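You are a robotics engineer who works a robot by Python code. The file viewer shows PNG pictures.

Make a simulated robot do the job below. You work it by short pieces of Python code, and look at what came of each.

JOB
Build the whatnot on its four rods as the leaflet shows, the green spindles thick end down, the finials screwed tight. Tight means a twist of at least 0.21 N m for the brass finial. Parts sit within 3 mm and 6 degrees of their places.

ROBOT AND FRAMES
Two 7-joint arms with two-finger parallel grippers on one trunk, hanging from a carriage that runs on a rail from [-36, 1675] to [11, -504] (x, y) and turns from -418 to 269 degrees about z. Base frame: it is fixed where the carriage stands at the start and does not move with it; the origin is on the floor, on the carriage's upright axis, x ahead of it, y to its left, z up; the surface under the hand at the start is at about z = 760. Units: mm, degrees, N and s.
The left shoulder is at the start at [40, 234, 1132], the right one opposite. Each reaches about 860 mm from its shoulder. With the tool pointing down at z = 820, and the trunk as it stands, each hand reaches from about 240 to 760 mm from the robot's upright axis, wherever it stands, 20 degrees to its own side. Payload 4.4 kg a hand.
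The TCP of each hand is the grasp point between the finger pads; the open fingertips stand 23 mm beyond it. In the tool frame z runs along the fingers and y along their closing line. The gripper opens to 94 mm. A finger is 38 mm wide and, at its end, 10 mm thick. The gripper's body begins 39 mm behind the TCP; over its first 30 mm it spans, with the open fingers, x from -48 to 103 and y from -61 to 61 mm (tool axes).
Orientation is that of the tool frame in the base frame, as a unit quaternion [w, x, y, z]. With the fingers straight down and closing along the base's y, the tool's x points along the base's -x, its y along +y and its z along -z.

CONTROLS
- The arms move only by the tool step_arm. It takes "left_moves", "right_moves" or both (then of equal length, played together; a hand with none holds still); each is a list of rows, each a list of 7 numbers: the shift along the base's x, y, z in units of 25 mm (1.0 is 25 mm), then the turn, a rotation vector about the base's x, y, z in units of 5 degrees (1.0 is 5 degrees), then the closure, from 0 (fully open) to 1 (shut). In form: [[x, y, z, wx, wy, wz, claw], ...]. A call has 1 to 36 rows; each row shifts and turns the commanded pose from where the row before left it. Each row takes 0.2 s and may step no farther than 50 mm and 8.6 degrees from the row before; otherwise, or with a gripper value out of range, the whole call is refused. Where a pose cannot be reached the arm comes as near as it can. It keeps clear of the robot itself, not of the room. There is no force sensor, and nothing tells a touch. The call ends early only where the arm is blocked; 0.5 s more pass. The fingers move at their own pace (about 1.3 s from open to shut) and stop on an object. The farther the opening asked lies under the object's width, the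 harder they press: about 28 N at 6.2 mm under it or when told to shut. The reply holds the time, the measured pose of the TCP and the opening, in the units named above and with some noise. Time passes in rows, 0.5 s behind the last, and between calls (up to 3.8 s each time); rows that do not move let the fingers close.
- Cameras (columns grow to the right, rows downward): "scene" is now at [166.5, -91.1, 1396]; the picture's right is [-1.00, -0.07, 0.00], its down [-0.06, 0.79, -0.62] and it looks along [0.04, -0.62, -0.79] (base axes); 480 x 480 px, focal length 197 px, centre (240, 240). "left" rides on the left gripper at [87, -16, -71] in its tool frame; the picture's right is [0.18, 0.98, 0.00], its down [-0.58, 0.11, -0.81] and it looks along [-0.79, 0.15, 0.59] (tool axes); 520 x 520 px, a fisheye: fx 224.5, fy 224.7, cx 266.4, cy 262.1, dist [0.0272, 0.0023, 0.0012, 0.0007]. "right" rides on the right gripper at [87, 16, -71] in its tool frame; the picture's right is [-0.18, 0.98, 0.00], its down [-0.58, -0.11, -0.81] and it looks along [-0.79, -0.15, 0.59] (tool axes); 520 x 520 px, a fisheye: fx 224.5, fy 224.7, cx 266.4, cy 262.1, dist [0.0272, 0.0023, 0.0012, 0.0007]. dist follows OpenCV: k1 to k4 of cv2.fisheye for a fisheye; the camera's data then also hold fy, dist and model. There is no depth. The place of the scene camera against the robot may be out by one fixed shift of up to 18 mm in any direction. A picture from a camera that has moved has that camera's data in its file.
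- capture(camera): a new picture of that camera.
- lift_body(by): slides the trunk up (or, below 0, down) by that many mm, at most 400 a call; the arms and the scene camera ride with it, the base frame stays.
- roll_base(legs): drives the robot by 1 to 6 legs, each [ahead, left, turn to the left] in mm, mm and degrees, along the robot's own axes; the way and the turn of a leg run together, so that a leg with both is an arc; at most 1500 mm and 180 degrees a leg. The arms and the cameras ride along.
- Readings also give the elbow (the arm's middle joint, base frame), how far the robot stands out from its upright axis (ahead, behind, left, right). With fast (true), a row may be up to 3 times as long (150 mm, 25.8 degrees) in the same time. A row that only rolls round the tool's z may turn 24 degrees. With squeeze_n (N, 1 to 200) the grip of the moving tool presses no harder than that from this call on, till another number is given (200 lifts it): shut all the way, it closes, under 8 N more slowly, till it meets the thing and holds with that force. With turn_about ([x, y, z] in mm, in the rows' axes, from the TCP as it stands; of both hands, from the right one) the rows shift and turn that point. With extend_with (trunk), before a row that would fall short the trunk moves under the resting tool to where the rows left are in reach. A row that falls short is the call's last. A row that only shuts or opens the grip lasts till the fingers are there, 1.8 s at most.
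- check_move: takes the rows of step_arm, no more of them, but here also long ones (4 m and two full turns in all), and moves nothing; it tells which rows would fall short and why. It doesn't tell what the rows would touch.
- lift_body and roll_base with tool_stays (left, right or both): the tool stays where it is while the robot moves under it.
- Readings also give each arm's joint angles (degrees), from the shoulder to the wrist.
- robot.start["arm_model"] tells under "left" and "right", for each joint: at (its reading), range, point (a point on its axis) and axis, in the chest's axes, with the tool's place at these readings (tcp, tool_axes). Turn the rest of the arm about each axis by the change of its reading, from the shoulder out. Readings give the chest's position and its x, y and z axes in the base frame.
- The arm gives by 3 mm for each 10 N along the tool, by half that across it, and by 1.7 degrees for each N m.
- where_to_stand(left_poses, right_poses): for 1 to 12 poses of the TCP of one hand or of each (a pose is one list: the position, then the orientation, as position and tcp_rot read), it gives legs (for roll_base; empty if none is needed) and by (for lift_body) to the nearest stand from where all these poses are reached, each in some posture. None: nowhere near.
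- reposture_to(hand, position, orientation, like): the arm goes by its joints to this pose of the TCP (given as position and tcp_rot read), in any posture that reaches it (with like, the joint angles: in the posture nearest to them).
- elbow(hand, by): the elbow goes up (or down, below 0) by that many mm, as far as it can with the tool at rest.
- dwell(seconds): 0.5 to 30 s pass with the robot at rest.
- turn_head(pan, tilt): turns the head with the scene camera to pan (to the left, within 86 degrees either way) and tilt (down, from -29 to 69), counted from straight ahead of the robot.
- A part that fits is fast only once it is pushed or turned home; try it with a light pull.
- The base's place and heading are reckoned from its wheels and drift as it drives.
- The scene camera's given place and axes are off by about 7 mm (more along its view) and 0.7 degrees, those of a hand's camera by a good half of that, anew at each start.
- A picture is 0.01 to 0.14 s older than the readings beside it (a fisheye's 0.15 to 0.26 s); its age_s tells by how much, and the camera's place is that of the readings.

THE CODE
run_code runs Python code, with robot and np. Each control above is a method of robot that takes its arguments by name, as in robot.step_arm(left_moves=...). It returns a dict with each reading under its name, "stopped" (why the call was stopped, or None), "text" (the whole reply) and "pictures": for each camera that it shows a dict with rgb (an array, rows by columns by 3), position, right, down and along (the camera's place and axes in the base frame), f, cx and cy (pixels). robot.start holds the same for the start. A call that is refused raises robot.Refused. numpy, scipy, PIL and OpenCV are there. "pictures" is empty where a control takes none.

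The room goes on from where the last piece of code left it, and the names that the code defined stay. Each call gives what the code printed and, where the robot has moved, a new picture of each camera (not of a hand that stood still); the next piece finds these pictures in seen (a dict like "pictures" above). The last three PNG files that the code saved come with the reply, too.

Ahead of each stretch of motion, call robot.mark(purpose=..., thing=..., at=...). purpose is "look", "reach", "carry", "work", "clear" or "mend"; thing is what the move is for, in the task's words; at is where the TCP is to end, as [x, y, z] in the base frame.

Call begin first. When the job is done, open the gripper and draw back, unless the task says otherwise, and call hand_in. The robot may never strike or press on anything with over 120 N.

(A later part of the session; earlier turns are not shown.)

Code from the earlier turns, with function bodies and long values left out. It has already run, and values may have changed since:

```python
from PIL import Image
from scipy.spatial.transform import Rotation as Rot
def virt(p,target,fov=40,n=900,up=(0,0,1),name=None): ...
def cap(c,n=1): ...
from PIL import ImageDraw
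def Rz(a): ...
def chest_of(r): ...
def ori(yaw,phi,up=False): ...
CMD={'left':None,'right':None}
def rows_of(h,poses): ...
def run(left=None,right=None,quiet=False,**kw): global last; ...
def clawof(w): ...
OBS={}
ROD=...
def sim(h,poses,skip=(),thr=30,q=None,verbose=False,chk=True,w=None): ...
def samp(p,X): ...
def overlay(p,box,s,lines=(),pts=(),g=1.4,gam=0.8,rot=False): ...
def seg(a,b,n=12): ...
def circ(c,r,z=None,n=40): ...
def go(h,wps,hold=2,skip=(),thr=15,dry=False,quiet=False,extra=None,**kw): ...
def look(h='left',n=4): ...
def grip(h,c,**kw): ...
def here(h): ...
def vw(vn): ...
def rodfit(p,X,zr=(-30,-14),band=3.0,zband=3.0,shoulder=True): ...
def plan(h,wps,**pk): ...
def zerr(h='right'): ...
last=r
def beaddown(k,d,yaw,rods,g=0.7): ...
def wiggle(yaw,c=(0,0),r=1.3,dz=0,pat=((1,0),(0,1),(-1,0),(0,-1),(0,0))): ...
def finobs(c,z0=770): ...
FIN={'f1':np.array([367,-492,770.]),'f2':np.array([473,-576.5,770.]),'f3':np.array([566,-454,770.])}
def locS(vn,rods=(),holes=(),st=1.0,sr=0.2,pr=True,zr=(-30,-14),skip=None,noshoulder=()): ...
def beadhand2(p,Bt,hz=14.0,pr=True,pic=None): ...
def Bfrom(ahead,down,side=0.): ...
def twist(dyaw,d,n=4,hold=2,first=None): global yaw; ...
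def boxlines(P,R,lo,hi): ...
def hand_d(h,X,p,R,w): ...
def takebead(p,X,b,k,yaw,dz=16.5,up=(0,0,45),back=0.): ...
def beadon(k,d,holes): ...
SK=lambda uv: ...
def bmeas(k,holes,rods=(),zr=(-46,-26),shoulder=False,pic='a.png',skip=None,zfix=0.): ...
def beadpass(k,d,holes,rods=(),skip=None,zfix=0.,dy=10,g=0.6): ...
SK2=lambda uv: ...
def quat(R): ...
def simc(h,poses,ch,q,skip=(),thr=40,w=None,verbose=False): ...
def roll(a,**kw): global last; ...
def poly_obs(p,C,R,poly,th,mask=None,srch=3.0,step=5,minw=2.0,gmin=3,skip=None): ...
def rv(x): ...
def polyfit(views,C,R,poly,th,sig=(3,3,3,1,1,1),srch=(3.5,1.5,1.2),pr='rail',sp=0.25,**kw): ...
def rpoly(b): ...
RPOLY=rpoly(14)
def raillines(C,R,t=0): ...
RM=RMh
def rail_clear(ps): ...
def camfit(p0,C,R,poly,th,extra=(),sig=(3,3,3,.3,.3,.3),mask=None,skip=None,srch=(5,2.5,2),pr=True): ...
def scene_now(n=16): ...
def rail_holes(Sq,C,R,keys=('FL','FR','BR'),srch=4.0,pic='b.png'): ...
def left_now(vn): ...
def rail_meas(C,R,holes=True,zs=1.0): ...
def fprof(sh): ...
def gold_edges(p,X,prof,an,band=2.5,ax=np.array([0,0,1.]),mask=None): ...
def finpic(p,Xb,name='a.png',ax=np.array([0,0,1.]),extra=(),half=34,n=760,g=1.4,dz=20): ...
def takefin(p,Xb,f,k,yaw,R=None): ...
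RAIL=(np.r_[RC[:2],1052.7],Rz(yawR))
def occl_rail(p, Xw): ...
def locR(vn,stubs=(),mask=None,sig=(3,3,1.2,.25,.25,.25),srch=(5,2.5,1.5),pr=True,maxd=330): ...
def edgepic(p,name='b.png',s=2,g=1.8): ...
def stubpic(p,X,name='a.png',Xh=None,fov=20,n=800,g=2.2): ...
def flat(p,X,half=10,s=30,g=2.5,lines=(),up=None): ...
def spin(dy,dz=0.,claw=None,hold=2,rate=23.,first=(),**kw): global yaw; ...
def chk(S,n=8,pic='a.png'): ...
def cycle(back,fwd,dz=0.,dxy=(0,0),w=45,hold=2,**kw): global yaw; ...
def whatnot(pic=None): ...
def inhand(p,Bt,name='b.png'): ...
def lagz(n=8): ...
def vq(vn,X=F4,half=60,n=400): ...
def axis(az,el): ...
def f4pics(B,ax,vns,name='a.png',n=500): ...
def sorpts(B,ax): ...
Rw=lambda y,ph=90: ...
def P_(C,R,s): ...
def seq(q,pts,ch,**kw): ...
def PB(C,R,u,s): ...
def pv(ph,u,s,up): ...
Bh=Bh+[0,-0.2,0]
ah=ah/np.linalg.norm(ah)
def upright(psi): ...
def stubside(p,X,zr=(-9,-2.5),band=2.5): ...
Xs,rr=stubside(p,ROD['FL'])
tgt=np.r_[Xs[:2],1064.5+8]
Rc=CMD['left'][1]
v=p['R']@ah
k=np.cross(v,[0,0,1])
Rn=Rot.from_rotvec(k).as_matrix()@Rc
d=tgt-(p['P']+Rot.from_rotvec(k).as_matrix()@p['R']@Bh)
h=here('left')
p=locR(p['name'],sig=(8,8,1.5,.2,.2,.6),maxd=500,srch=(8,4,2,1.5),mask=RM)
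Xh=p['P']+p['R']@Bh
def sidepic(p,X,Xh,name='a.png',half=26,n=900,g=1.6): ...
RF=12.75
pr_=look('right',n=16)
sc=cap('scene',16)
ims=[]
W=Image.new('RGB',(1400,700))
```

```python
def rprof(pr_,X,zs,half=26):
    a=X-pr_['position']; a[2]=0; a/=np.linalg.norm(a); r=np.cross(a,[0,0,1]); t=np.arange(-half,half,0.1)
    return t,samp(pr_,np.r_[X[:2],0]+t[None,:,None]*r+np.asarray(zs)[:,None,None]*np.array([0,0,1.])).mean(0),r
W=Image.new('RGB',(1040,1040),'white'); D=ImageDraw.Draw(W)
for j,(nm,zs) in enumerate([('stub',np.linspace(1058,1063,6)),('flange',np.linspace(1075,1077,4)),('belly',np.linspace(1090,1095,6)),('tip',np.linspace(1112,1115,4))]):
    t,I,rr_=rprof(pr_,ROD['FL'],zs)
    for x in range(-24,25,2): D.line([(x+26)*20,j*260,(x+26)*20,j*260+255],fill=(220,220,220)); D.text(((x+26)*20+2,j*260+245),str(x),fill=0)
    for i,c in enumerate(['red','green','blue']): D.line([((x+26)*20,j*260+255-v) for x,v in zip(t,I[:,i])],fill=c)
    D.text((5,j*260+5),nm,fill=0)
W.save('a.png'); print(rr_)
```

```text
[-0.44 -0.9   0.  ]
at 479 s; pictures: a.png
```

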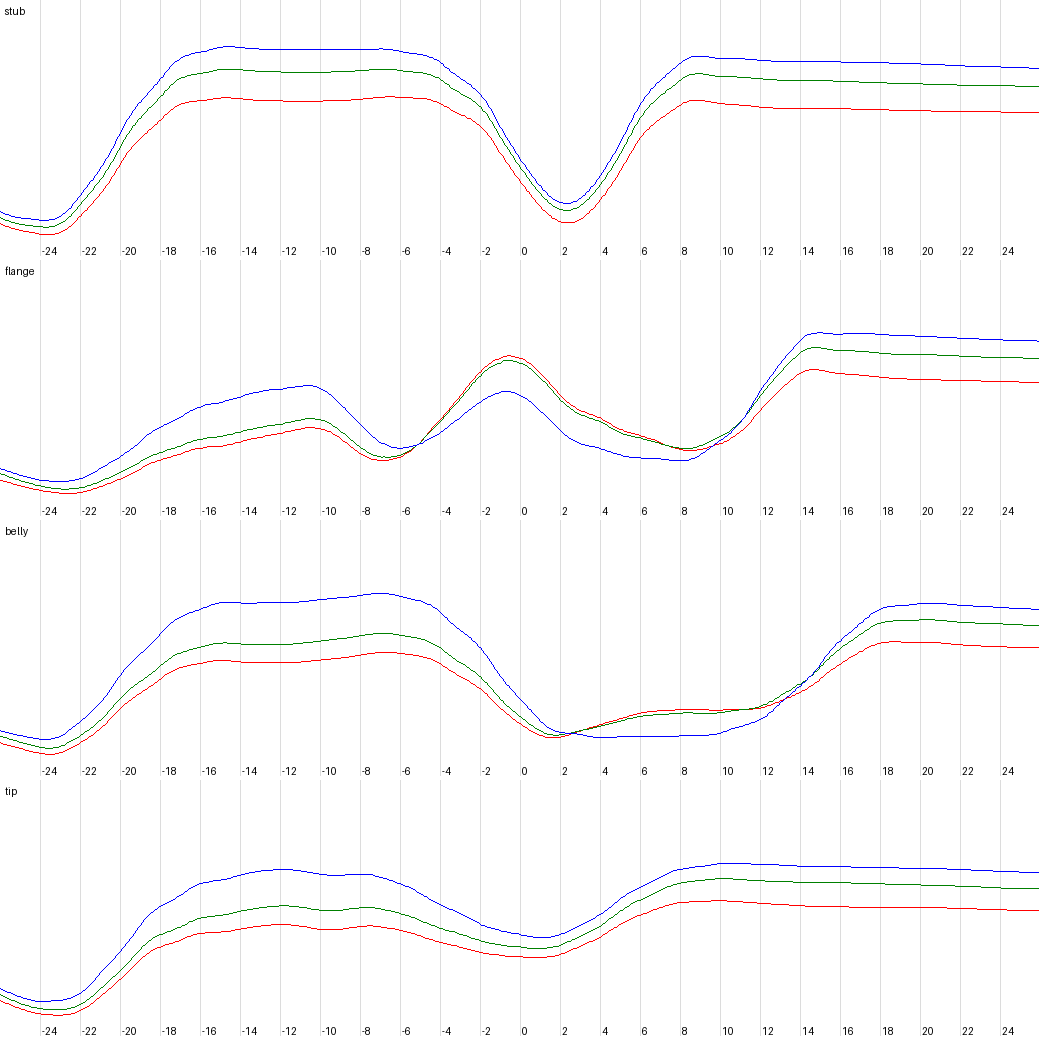

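```python
aL=ROD['FL']-p['position']; aL[2]=0; aL/=np.linalg.norm(aL); rL=np.cross(aL,[0,0,1])
m=np.linalg.solve(np.array([rr_[:2],rL[:2]]),[2.55,-0.15]); print(m)
p0,R0=CMD['left']
r=run(left=[(p0+np.r_[m,-1.5],R0,1.)]+[(p0+np.r_[m,-4.5],R0,1.)]*3)
p=look(n=10); p=locR(p['name'],sig=(8,8,1.5,.2,.2,.6),maxd=500,srch=(8,4,2,1.5),mask=RM)
Xh=p['P']+p['R']@Bh; print(Xh-ROD['FL'],p['R']@ah); sidepic(p,ROD['FL'],Xh,'b.png')
def rplot(X,rows,name='a.png'):
    pr_=look('right',n=16); W=Image.new('RGB',(1040,260*len(rows)),'white'); D=ImageDraw.Draw(W)
    for j,(nm,zs) in enumerate(rows):
        t,I,rr_=rprof(pr_,X,zs)
        for x in range(-24,25,2): D.line([(x+26)*20,j*260,(x+26)*20,j*260+255],fill=(220,220,220)); D.text(((x+26)*20+2,j*260+245),str(x),fill=0)
        for i,c in enumerate(['red','green','blue']): D.line([((x+26)*20,j*260+255-v) for x,v in zip(t,I[:,i])],fill=c)
        D.text((5,j*260+5),nm,fill=0)
    W.save(name); return pr_
pr_=rplot(ROD['FL'],[('stub',np.linspace(1058,1062,6)),('flange',np.linspace(1075,1077,4)-4.5),('belly',np.linspace(1090,1095,6)-4.5)])
```

```text
[-1.   -2.35]
left t 479.6 stop None pos [ 260.6 -489.9 1089.6] err [-3.44 -1.12 -4.86] rot err [-0.47  0.19 -0.19] w 30.2 q [80.8, 79.5, -97.5, 134.5, 18.2, -23.5, 64.4] elb [596.4, -168.3, 1216.0]
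L169 P [ 260.5  -489.78 1089.74] P-cmd [-3.54 -1.01 -4.72] rot [-0.32  0.29 -0.07]
L169 d [ 1.99 -3.94  0.13 -0.04 -0.1   0.1 ] n 244 182 med px 0.33 P [ 262.49 -493.72 1089.87]
[ 1.13 -0.72  3.6 ] [-0. -0.  1.]
R170 P [-129.12 -344.09  999.27] P-cmd [ 1.46 -5.27 -0.14] rot [-0.53 -0.15  0.19]
at 480 s; pictures: scene, left, b.png, a.png
```

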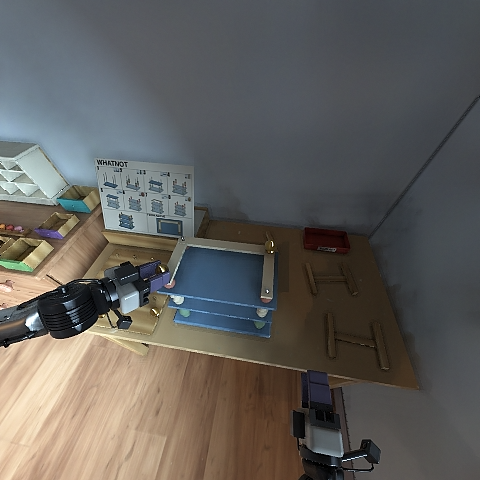

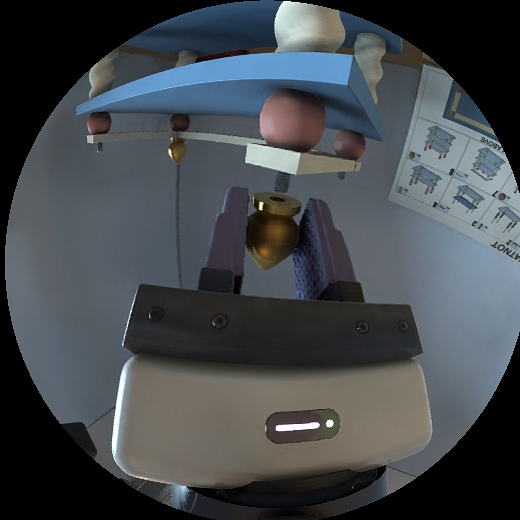

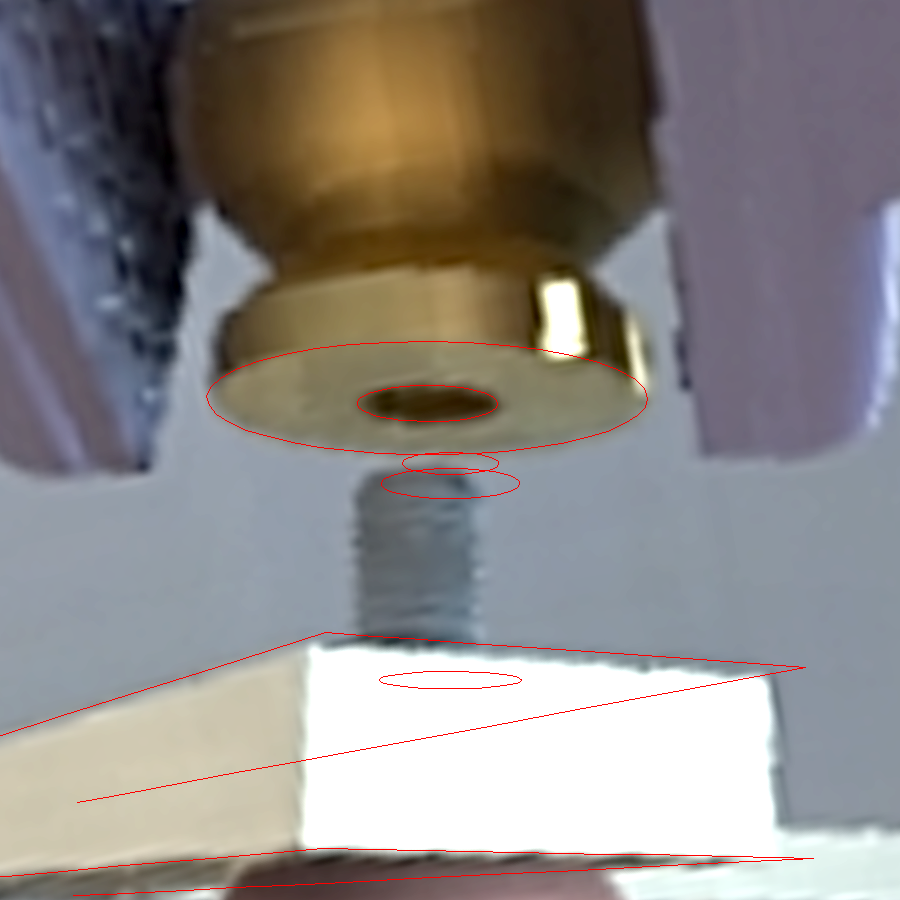

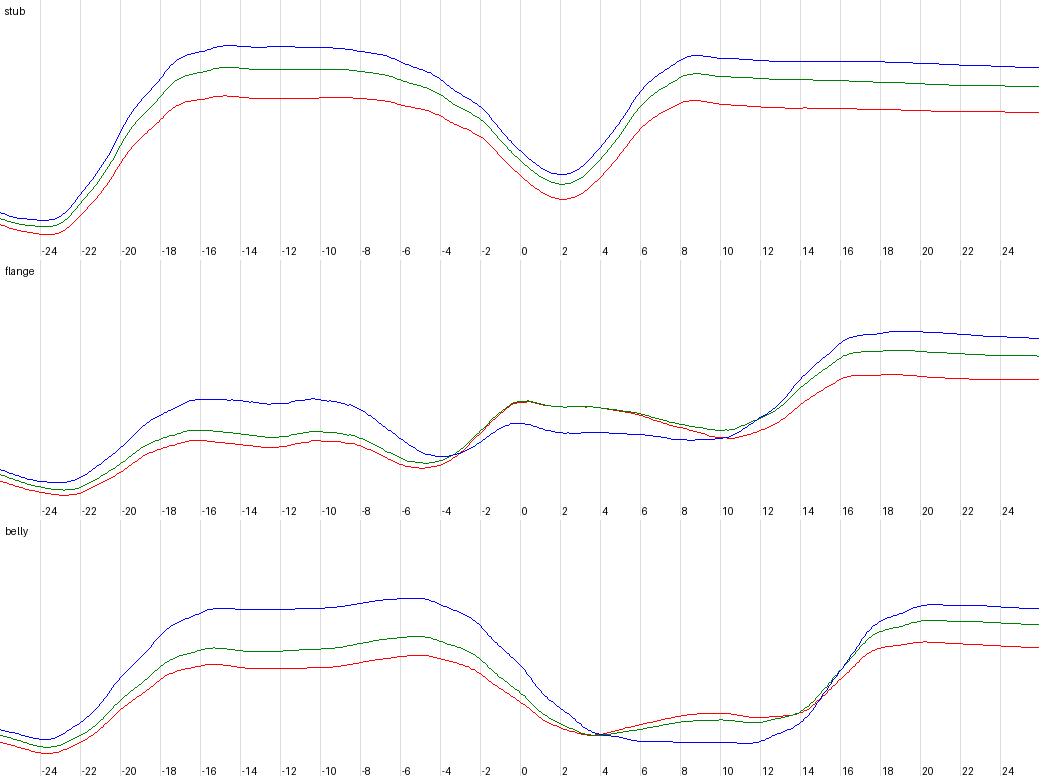

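```python
m=np.linalg.solve(np.array([rr_[:2],rL[:2]]),[0.8,-0.7]); print(m)
p0,R0=CMD['left']; z0=zerr('left')
r=run(left=[(p0+np.r_[m,-1.5],R0,1.),(p0+np.r_[m,-4],R0,1.),(p0+np.r_[m,-7],R0,1.)]+[(p0+np.r_[m,-9.5],R0,1.)]*3)
print('zerr',z0,zerr('left'))
p=look(n=10); p=locR(p['name'],sig=(8,8,1.5,.2,.2,.6),maxd=500,srch=(8,4,2,1.5),mask=RM)
Xh=p['P']+p['R']@Bh; print(Xh-ROD['FL'],p['R']@ah); sidepic(p,ROD['FL'],Xh,'b.png')
```

```text
[ 0.27 -1.02]
left t 480.9 stop None pos [ 260.9 -490.5 1081. ] err [-3.41 -0.7  -3.96] rot err [-0.31  0.09 -0.26] w 30.2 q [79.0, 79.1, -97.1, 133.8, 15.6, -23.1, 66.0] elb [595.7, -169.8, 1211.2]
zerr -4.856922972657003 -3.956922972656912
L171 P [ 261.81 -491.95 1082.59] P-cmd [-2.51 -2.15 -2.37] rot [-0.32  0.35  0.03]
L171 d [ 0.62 -3.82 -2.02  0.19 -0.09  0.02] n 252 191 med px 0.39 P [ 262.42 -495.77 1080.57]
[ 1.04 -2.69 -5.75] [-0. -0.  1.]
at 481 s; pictures: scene, left, b.png
```

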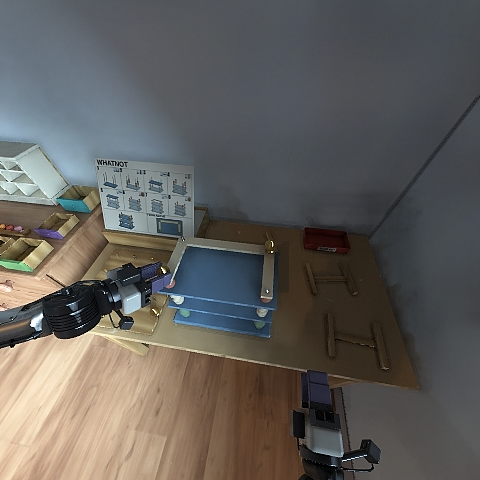

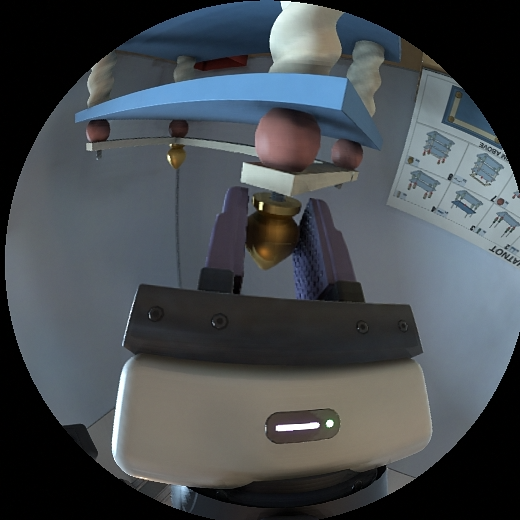

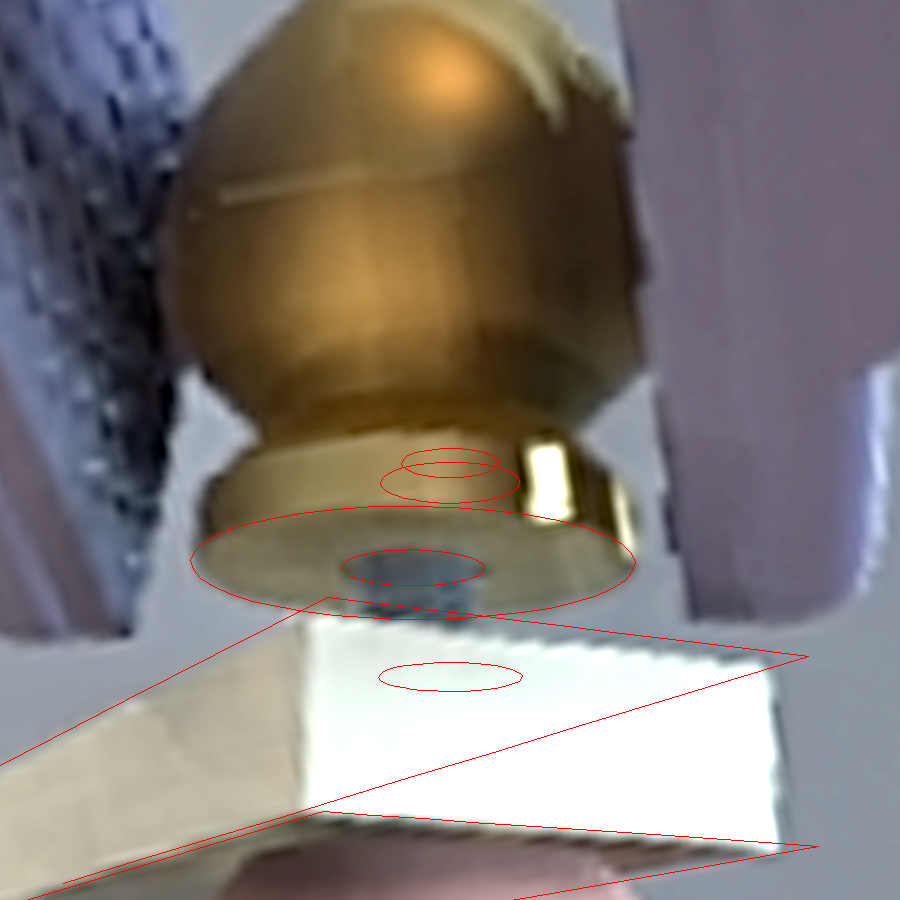

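```python
c52=clawof(52)
Cc=CMD['left'][0]+CMD['left'][1]@(Bh+22*ah)   # belly centre in command space
Cc=Cc+[0,0,-1.7-2.0]
p0,R0=CMD['left']; ps=[(p0,R0,c52)]
N=21; dR=R0@ori(35,22).T
for i in range(1,N+1):
    t=i/N; ts=t if i<N else 1; f=min(1,t*1.4); ph=22+68*f; yw=35-138*(t**1.25)
    R=Rot.from_rotvec(Rot.from_matrix(dR).as_rotvec()*(1-f)).as_matrix()@ori(yw,ph)
    u=-7.2*max(0,1-t*6); s=15.5-7*t
    ps.append((Cc+[0,0,3.7*max(0,1-t*3)]-R@np.array([u,0,s]),R,c52))
ps+=[ps[-1]]*3
rows=np.array(rows_of('left',ps)); print((np.linalg.norm(rows[:,3:6],axis=1)*5).round(1))
psw=[(a+[-1.5,-8,-3],b,c) for a,b,c in ps]
sim('left',psw,w=52,thr=25,chk=False,skip=('table',)); print(robot.check_move(left_moves=rows.tolist(),fast=True)['text'] if False else robot.check_move(left_moves=rows.tolist())['text'])
```

```text
[0.  5.5 6.2 6.6 6.9 7.2 7.4 7.6 7.8 8.  8.1 8.3 8.4 8.5 8.7 8.8 7.6 7.7 7.8 8.  8.1 8.2 0.  0.  0. ]
rows 25 ik err 0.0 q end [ 93.  54. -92. 112.  92. -90. 162.] elbow [ 515. -316. 1249.] close: [((4.1, 0), ('finger', 'railT')), ((14.3, 0), ('finger', 'bFL')), ((18.2, 19), ('finger', 'rodFL'))]
every row is in reach
at 481 s; pictures: scene
```

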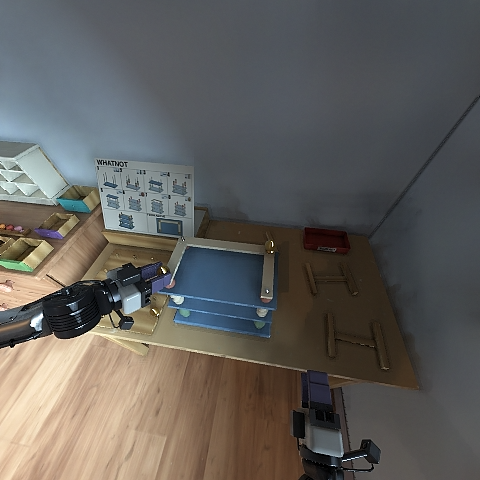

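```python
ps=[(p0,R0,c52)]; N=22
for i in range(1,N+1):
    t=i/N; f=min(1,t*1.4); ph=22+68*f; yw=35-138*(t**1.25)
    R=Rot.from_rotvec(Rot.from_matrix(dR).as_rotvec()*(1-f)).as_matrix()@ori(yw,ph)
    u=-7.2*max(0,1-t*6); s=15.5-7*t
    ps.append((Cc+[0,0,3.7*max(0,1-t*3)]-R@np.array([u,0,s]),R,c52))
ps+=[ps[-1]]*3
robot.mark(purpose='reach',thing='brass finial',at=np.r_[ROD['FL'][:2],1087].tolist())
r=run(left=ps); yaw=-103.
p=look(n=10); p=locR(p['name'],sig=(8,8,1.5,.2,.2,.6),maxd=500,srch=(8,4,2,1.5),mask=RM)
SF=np.array([252.7,-508.5,1064.4])
finpic(p,np.r_[SF[:2],1057.8],'a.png',g=1.6); print(p['R'].T@(np.r_[SF[:2],1057.8]-p['P'])); edgepic(p)
```

```text
left t 486.7 stop None pos [ 250.  -505.  1085.3] err [-4.55 -1.2  -5.28] rot err [ 0.25 -0.2  -0.14] w 52.3 q [92.1, 53.7, -90.8, 113.2, 91.6, -90.6, 162.7] elb [516.3, -317.5, 1245.2]
L172 P [ 251.85 -505.36 1086.32] P-cmd [-2.7  -1.56 -4.26] rot [ 0.35 -0.29 -0.03]
L172 d [-2.19 -2.94  2.45 -0.01 -0.55  0.03] n 62 22 med px 0.16 P [ 249.66 -508.3  1088.78]
[-2.43 -0.96 31.02]
at 487 s; pictures: scene, left, a.png, b.png
```

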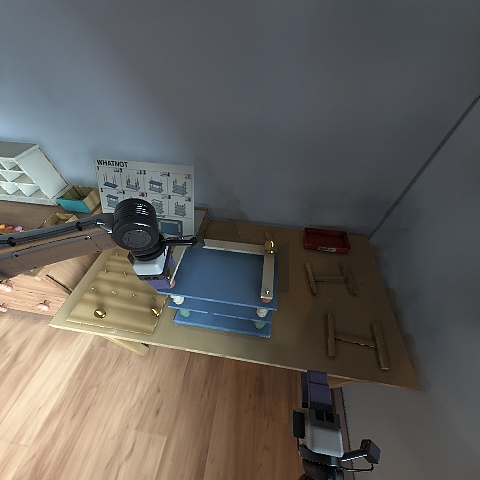

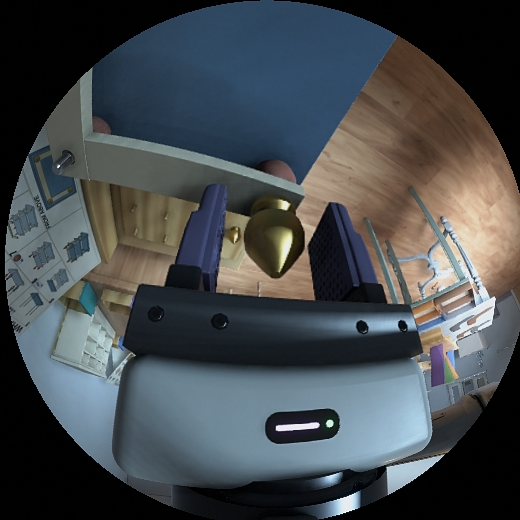

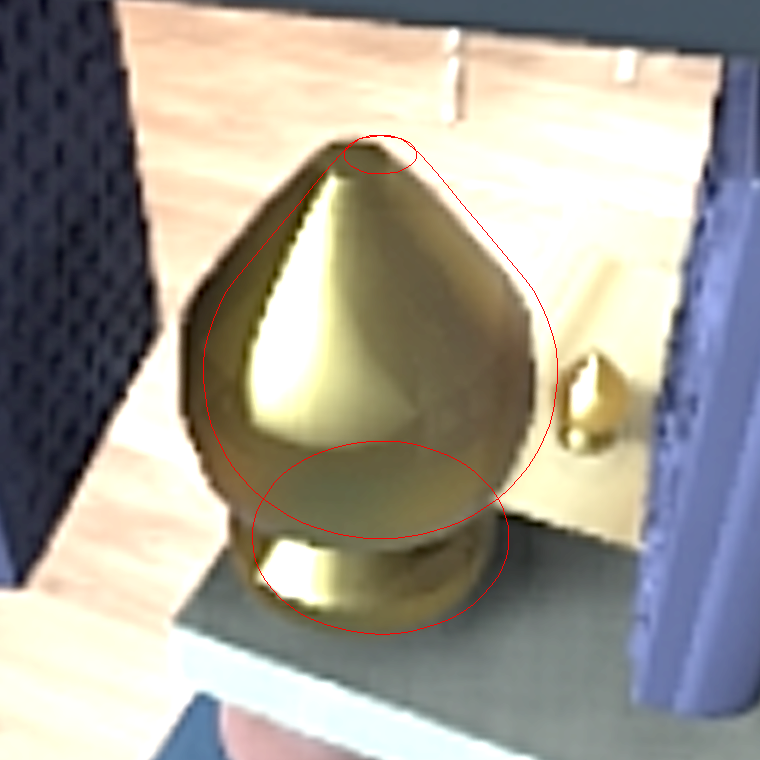

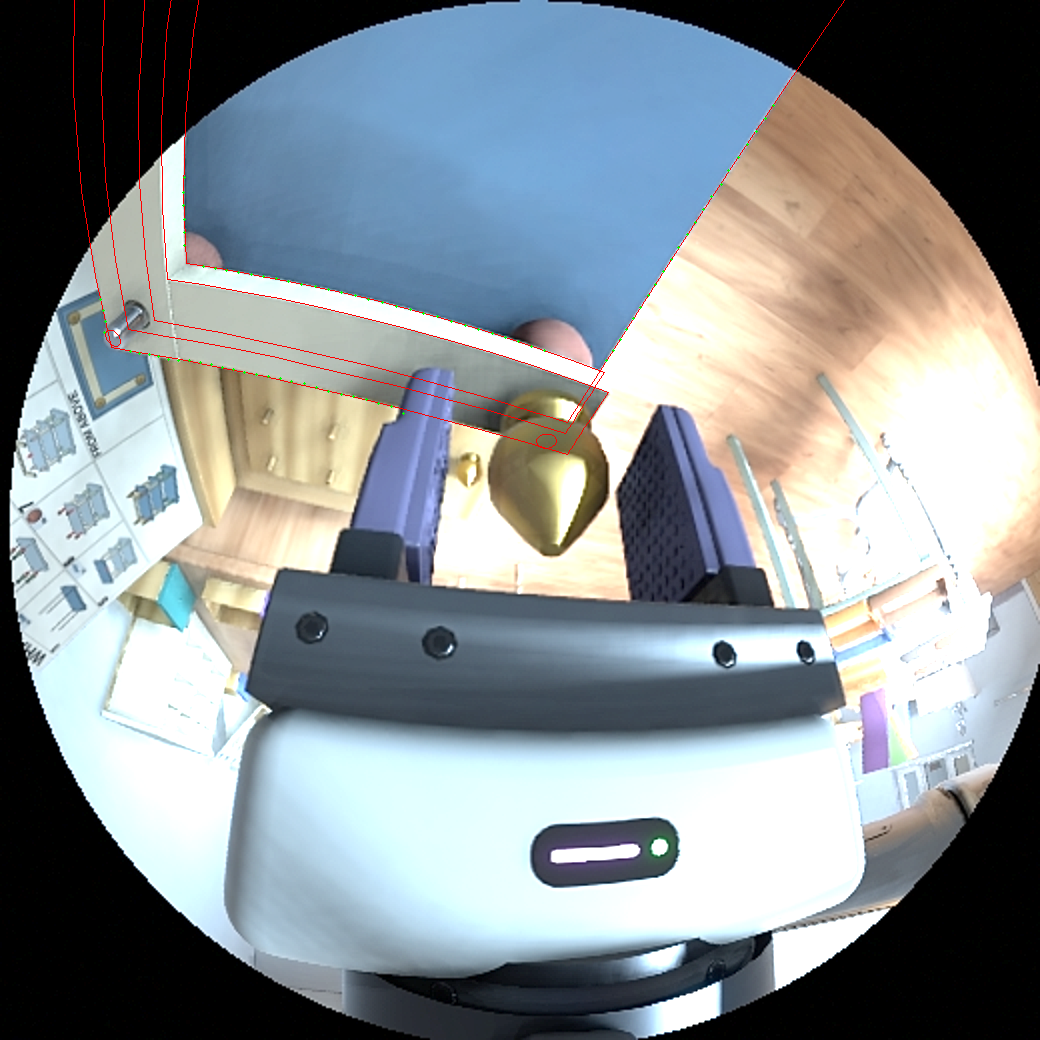

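```python
Bt=np.array([0.2,0.17,28.45])
Bn=np.array([-2.3,0.9,30.9]); d=p['R']@(Bn-np.array([0.1,0.1,28.9])); print(d)
p0,R0=CMD['left']
r=run(left=[(p0+d,R0,c52)]*3)
pp=p; p=look(n=10); p=locR(p['name'],sig=(8,8,1.5,.2,.2,.6),maxd=500,srch=(8,4,2,1.5),mask=RM)
print(p['P']-pp['P'])
inhand(p,np.array([0.1,0.1,28.9]),'a.png')
```

```text
[ 2.19  1.33 -1.96]
left t 487.4 stop None pos [ 252.5 -504.4 1084.2] err [-4.24 -1.93 -4.42] rot err [ 0.25 -0.2  -0.14] w 52.3 q [91.9, 54.2, -90.8, 113.4, 91.5, -90.5, 162.5] elb [520.1, -312.4, 1245.6]
L173 P [ 254.59 -503.21 1084.43] P-cmd [-2.15 -0.74 -4.2 ] rot [ 0.21 -0.21 -0.1 ]
L173 d [-2.79 -4.38  3.11 -0.   -0.77 -0.17] n 62 22 med px 0.16 P [ 251.8  -507.59 1087.53]
[ 2.14  0.7  -1.24]
at 487 s; pictures: scene, a.png
```

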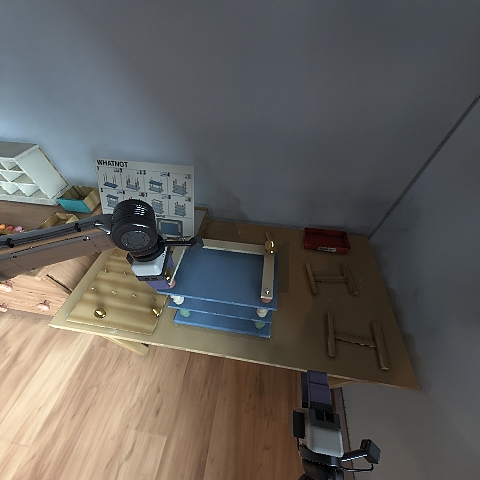

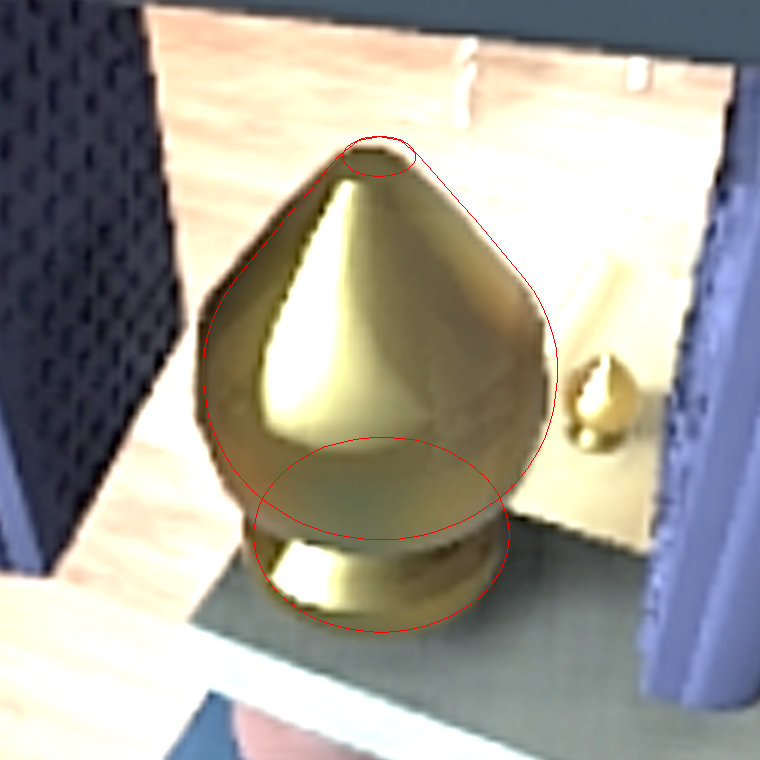

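```python
robot.mark(purpose='work',thing='brass finial',at=np.r_[ROD['FL'][:2],1081].tolist())
p0,R0=CMD['left']
r=spin(330,claw=1.0,first=[(p0,R0,1.0),(p0+[0,0,-3.5],R0@Rz(0),1.0)],hold=3,rate=23.8)
e,P=lagz(); print('lag',e,P)
def chk(S,n=8,pic='a.png'):
    p=look(n=n); p=locR(p['name'],sig=(8,8,1.5,.2,.2,1),maxd=500,srch=(8,4,2,1.5))
    print('zerr',round(zerr('left'),2))
    if pic: inhand(p,Bt,pic)
    return p
p=chk(SF)
```

```text
left t 492.0 stop None pos [ 253.  -502.4 1082.6] err [-3.74  0.07 -2.52] rot err [0.36 0.02 0.07] w 31.2 q [90.7, 54.1, -89.7, 113.4, 91.0, -90.9, -167.3] elb [516.3, -314.9, 1240.1]
lag 0.17863809499143501 [ 253.47 -503.72 1083.25]
L174 P [ 253.47 -503.72 1083.25] P-cmd [-3.27 -1.24 -1.87] rot [ 0.47 -0.06  0.18]
L174 d [-1.15 -3.3   3.15 -0.02 -0.23 -0.06] n 46 26 med px 0.2 P [ 252.32 -507.01 1086.4 ]
zerr -2.52
at 492 s; pictures: scene, left, a.png
```

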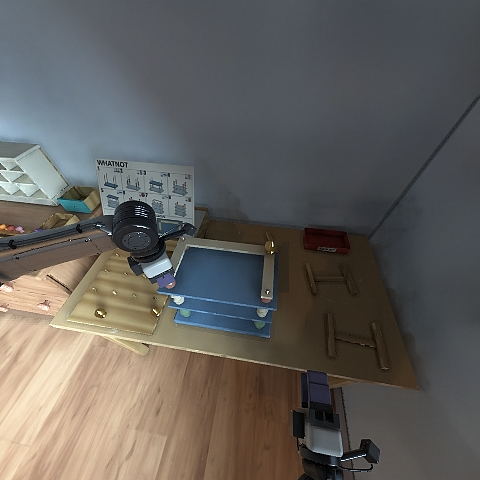

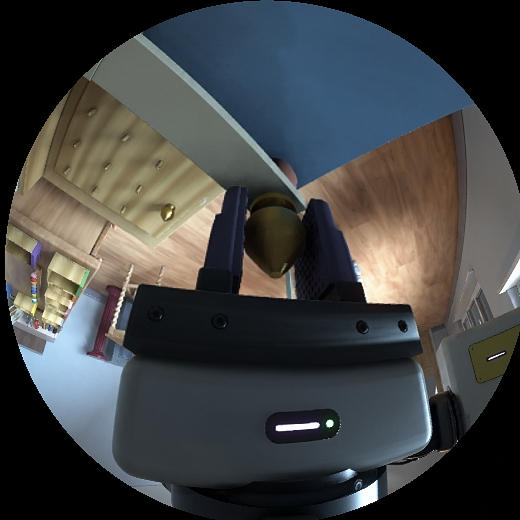

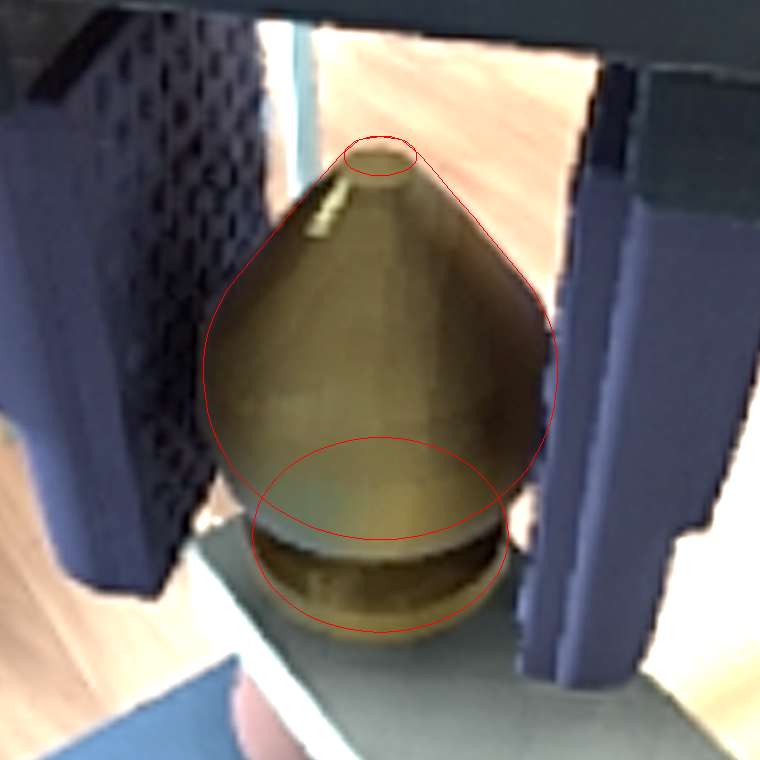

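```python
for i,dz in enumerate([0.8,-1.15,-1.15]):
    r=cycle(333,333,dz=dz,hold=3)
    e,P=lagz(); print('lag',e,P)
    if r['stopped'] or e>0.55: break
p=chk(SF)
sc=cap('scene',8)
```

```text
left t 500.4 stop None pos [ 252.9 -501.8 1079.4] err [-3.84  0.67 -6.52] rot err [ 0.49 -0.3  -0.18] w 31.2 q [91.1, 54.1, -90.3, 113.5, 91.1, -90.7, -167.4] elb [516.4, -310.4, 1237.9]
lag -0.14533149414646807 [ 253.79 -503.7  1080.8 ]
left t 508.8 stop None pos [ 253.8 -502.6 1077.9] err [-2.94 -0.13 -6.87] rot err [ 0.53 -0.41 -0.44] w 30.9 q [90.2, 54.0, -89.4, 113.4, 90.6, -91.2, -167.6] elb [517.1, -316.0, 1233.7]
lag -0.32364809769339825 [ 253.96 -503.55 1077.94]
left t 517.2 stop None pos [ 251.9 -504.2 1075.4] err [-4.84 -1.73 -8.22] rot err [ 0.49 -0.3  -0.44] w 30.5 q [90.1, 54.1, -90.0, 113.4, 90.4, -90.5, -167.7] elb [518.8, -313.9, 1239.7]
lag -0.26612634831697807 [ 252.39 -503.47 1077.73]
L175 P [ 252.39 -503.47 1077.73] P-cmd [-4.35 -1.   -5.89] rot [ 0.52 -0.2  -0.27]
L175 d [-0.61 -4.37  3.06 -0.02 -0.16 -0.02] n 44 25 med px 0.21 P [ 251.78 -507.84 1080.79]
zerr -8.22
at 517 s; pictures: scene, left, a.png
```

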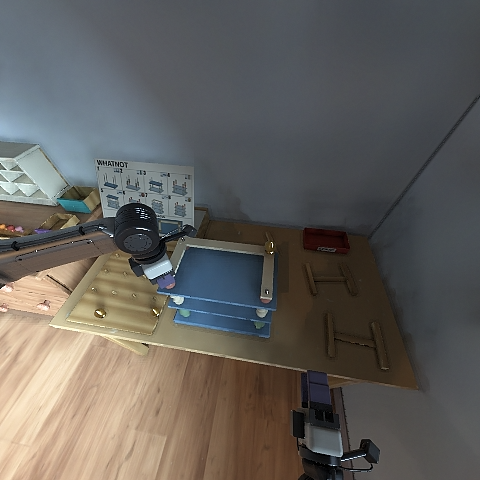

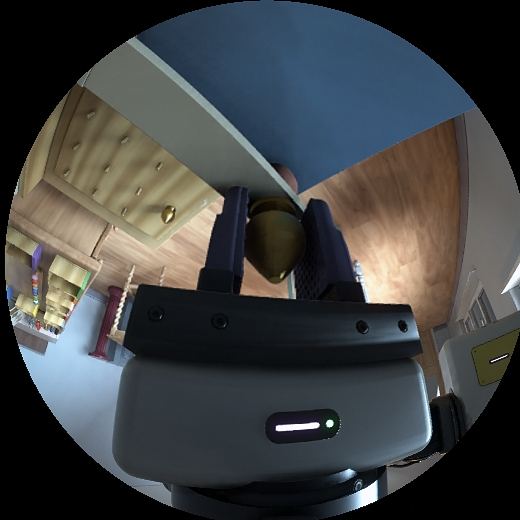

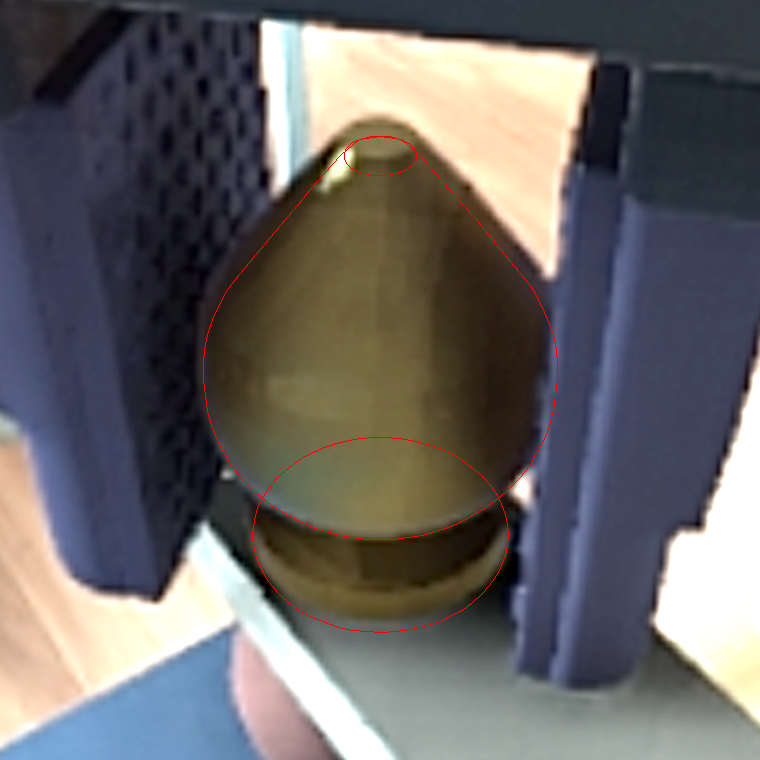

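```python
r=cycle(333,111,dz=1.5,hold=2)
e,P=lagz(); print('lag',e,P); es=[e]
for i in range(2):
    if e>0.45: break
    r=spin(111,rate=23.8,hold=2); e,P=lagz(); print('lag',e,P)
p=chk(SF)
```

```text
left t 523.6 stop None pos [ 252.  -506.  1080.2] err [-4.74 -3.53 -4.92] rot err [-0.73 -0.05 -0.35] w 30.5 q [91.3, 54.1, -91.1, 113.7, 90.1, -89.4, 54.6] elb [515.3, -314.1, 1241.6]
lag -0.22468892757939354 [ 251.16 -506.26 1080.89]
left t 525.2 stop None pos [ 252.5 -504.8 1080.4] err [-4.24 -2.33 -4.72] rot err [ 0.33  0.4  -0.13] w 31.2 q [92.1, 54.3, -91.2, 113.3, 91.7, -89.7, -56.8] elb [516.9, -312.2, 1241.1]
lag -0.03408794443200198 [ 253.14 -504.34 1080.78]
left t 526.6 stop None pos [ 252.7 -504.2 1080.1] err [-4.04 -1.73 -5.02] rot err [ 0.19 -0.17  0.18] w 30.9 q [90.1, 54.1, -89.3, 113.6, 90.4, -91.0, -167.0] elb [517.6, -316.3, 1238.9]
lag 0.2924841789201308 [ 253.76 -504.72 1080.21]
L176 P [ 253.76 -504.72 1080.21] P-cmd [-2.98 -2.25 -4.91] rot [ 0.22 -0.25  0.29]
L176 d [-3.17 -4.54  4.14 -0.05 -0.08  2.77] n 43 26 med px 0.18 P [ 250.6  -509.26 1084.35]
zerr -5.02
at 527 s; pictures: scene, left, a.png
```

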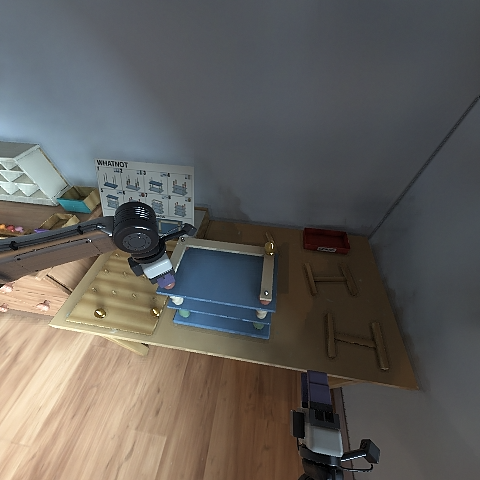

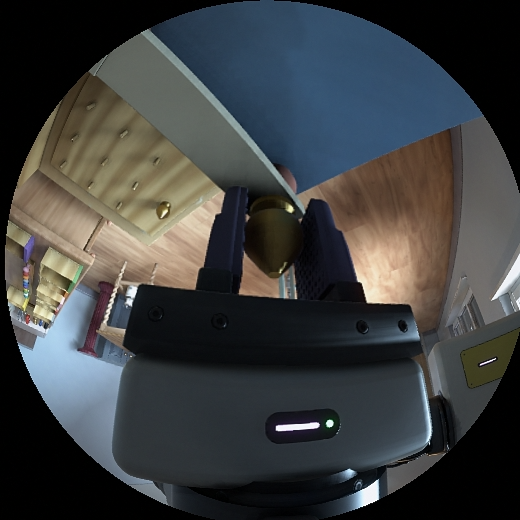

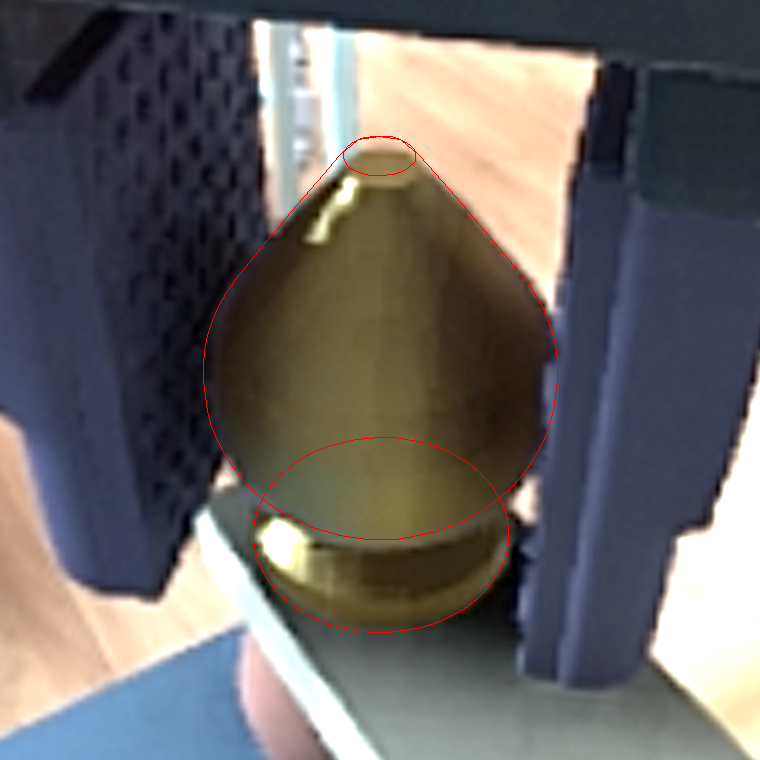

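```python
OBS['finFL']=sorpts(np.r_[ROD['FL'][:2],1052.7],np.array([0,0,1.]))
print(FIN,yaw)
# fresh estimate of the two standing finials from the last tray views
for k,vns in(('f1',['L161','L163','L164','L165']),('f3',['L161','L162','L163','L165'])):
    ims=[finpic(vw(vn),np.r_[FIN[k][:2],770.],None,n=380,g=1.3) for vn in vns]
    W=Image.new('RGB',(1520,380)); [W.paste(im,(380*i,0)) for i,im in enumerate(ims)]; W.save(k+'.png')
WO=np.array([1.,4.,-2.])   # command frame minus map frame, roughly
h0=here('left'); yaw0=yaw; G1=np.r_[FIN['f1'][:2],798.5]
wC=[(h0+[0,0,48],Rw(yaw0-15),c52,25),(np.array([330,-495,1128]),Rw(yaw0-75),None),(np.array([378,-487,1060]),Rw(yaw0-130),None),(G1+[6,4,130],Rw(10),None),(G1+[2,4,45],Rw(0),None,28)]
ps=plan('left',wC,step=42,rstep=18); ch=chest_of(last)
q=simc('left',[(a-WO,b,c) for a,b,c in ps],ch,np.array(last['left_joint angles']),skip=('table',),w=52)
q=seq(q,[(G1+[0,0,45],Rw(0)),(G1,Rw(0))],ch,skip=('table',),w=52)
HFR=ROD['FR']+[0,0,48]
for yf in(-60,-75):
    q2=seq(q,[(G1,Rw(0)),(G1+[8,0,60],Rw(0)),(np.array([375,-470,1080]),Rw(-10)),(np.array([320,-450,1135]),Rw(-25)),(np.array([180,-450,1135]),Rw(-45)),(HFR+[30,12,8],Rw(yf)),(HFR,Rw(yf))],ch,skip=('table','f1','tray'),w=31)
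    simc('left',[(HFR-[0,0,30],Rw(yf+a),1.) for a in np.arange(0,335,22)],ch,q2,w=45,thr=30,skip=('rodFR','railT','bFR'))
```

```text
{'f1': array([ 367. , -490.5,  770. ]), 'f2': array([ 473.5, -576.3,  770. ]), 'f3': array([ 566. , -454.3,  770. ])} 227.0
rows 18 ik err 0.0 q end [  69.   61. -100.  100.   74.  -64.   44.] min [  69.   54. -100.  100.   74.  -96. -164.] max [ 96.  69. -87. 113.  96. -64.  44.] elbow [ 546. -261. 1157.] close: [((7.8, 0), ('finger', 'finFL')), ((23.0, 0), ('finger', 'railT')), ((23.7, 0), ('finger', 'rodFL')), ((24.1, 17), ('finger', 'f1')), ((27.1, 17), ('wrist', 'shelfB')), ((33.8, 0), ('finger', 'bFL')), ((34.5, 12), ('body', 'shelfB')), ((36.7, 17), ('body', 'shelfA')), ((37.2, 12), ('box', 'shelfB'))]
rows 3 ik err 0.0 q end [  65.   58. -101.   94.   72.  -59.   43.] min [  65.   58. -101.   94.   72.  -63.   43.] max [  68.   60. -100.   98.   73.  -59.   44.] elbow [ 534. -270. 1135.] close: [((5.5, 2), ('finger', 'tray')), ((11.0, 2), ('finger', 'f1')), ((19.5, 2), ('body', 'f1')), ((27.5, 0), ('wrist', 'shelfB')), ((32.0, 1), ('finger', 'pegs')), ((36.8, 0), ('body', 'shelfA')), ((38.0, 1), ('finger', 'base'))]
rows 30 ik err 0.0 q end [ 94.  17. -90.  98.  94. -91. 142.] min [  66.   17. -101.   96.   72.  -97.   43.] max [ 96.  72. -86. 124.  98. -60. 142.] elbow [ 309. -434. 1265.] close: [((26.0, 29), ('finger', 'rodFR')), ((28.2, 17), ('finger', 'finFL')), ((31.9, 1), ('wrist', 'shelfB')), ((32.0, 0), ('finger', 'pegs')), ((35.8, 29), ('finger', 'railT')), ((38.4, 0), ('body', 'shelfA'))]
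rows 16 ik err 60.6 q end [  91.   17.  -90.  106.   84.  -91. -166.] min [  91.   17.  -91.   98.   84.  -91. -166.] max [ 92.  17. -90. 106.  92. -89. 142.] elbow [ 309. -435. 1241.] close: []
rows 30 ik err 0.0 q end [ 95.  17. -90.  98.  95. -91. 157.] min [  66.   17. -101.   96.   72.  -97.   43.] max [ 96.  72. -86. 124.  98. -60. 157.] elbow [ 309. -434. 1267.] close: [((26.1, 29), ('finger', 'rodFR')), ((28.2, 17), ('finger', 'finFL')), ((31.9, 1), ('wrist', 'shelfB')), ((32.0, 0), ('finger', 'pegs')), ((35.8, 29), ('finger', 'railT')), ((38.4, 0), ('body', 'shelfA'))]
rows 16 ik err 60.5 q end [  91.   17.  -90.  106.   84.  -91. -151.] min [  91.   17.  -92.   98.   84.  -91. -151.] max [ 92.  17. -90. 106.  92. -89. 157.] elbow [ 309. -435. 1242.] close: []
at 527 s; pictures: f1.png, f3.png
```

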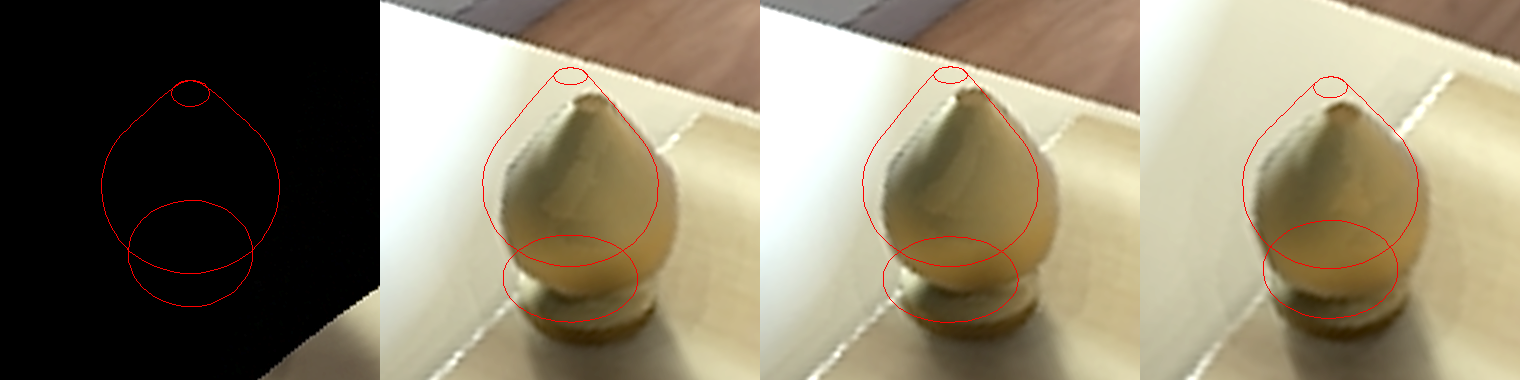

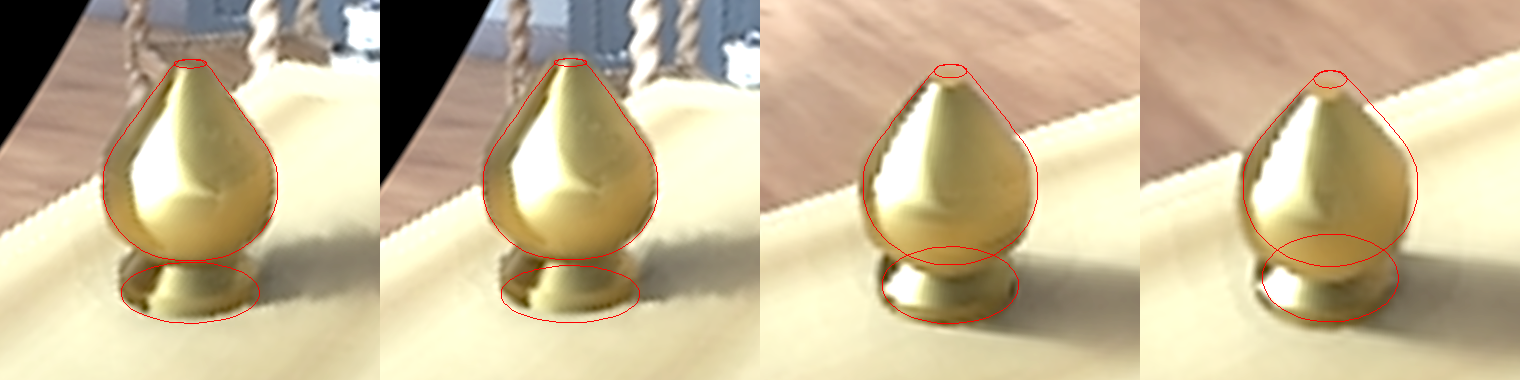

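```python
WO=np.array([5.,5.5,1.5]); G1=np.array([372,-492,798.5])
wC=[(h0+[0,0,48],Rw(yaw0-15),c52,25),(np.array([335,-490,1128]),Rw(yaw0-75),None),(np.array([385,-484,1060]),Rw(yaw0-130),None),(G1+WO+[5,2,130],Rw(10),None),(G1+WO+[0,0,45],Rw(0),None,28)]
robot.mark(purpose='clear',thing='brass finial',at=(h0+[0,0,48]).tolist())
grip('left',c52,quiet=True)
ps=plan('left',wC,step=42,rstep=18); ps+=[ps[-1]]*2
print(len(ps),robot.check_move(left_moves=rows_of('left',ps))['text'])
robot.mark(purpose='reach',thing='brass finial',at=G1.tolist())
r=run(left=ps,fast=True)
p=look(n=8)
Xb=np.r_[G1[:2]+[1,4],770.]
finpic(p,Xb,'a.png',g=1.3)
```

```text
20 every row is in reach
left t 531.5 stop None pos [ 373.  -489.5  838.7] err [-2.9 -2.7 -6.9] rot err [-0.24 -0.08 -0.49] w 51.6 q [69.0, 61.4, -100.9, 99.4, 73.6, -63.1, 42.9] elb [548.1, -259.0, 1156.4]
L177 P [ 374.52 -490.1   839.69] P-cmd [-1.38 -3.3  -5.91] rot [-0.31 -0.02 -0.4 ]
at 532 s; pictures: scene, left, a.png
```

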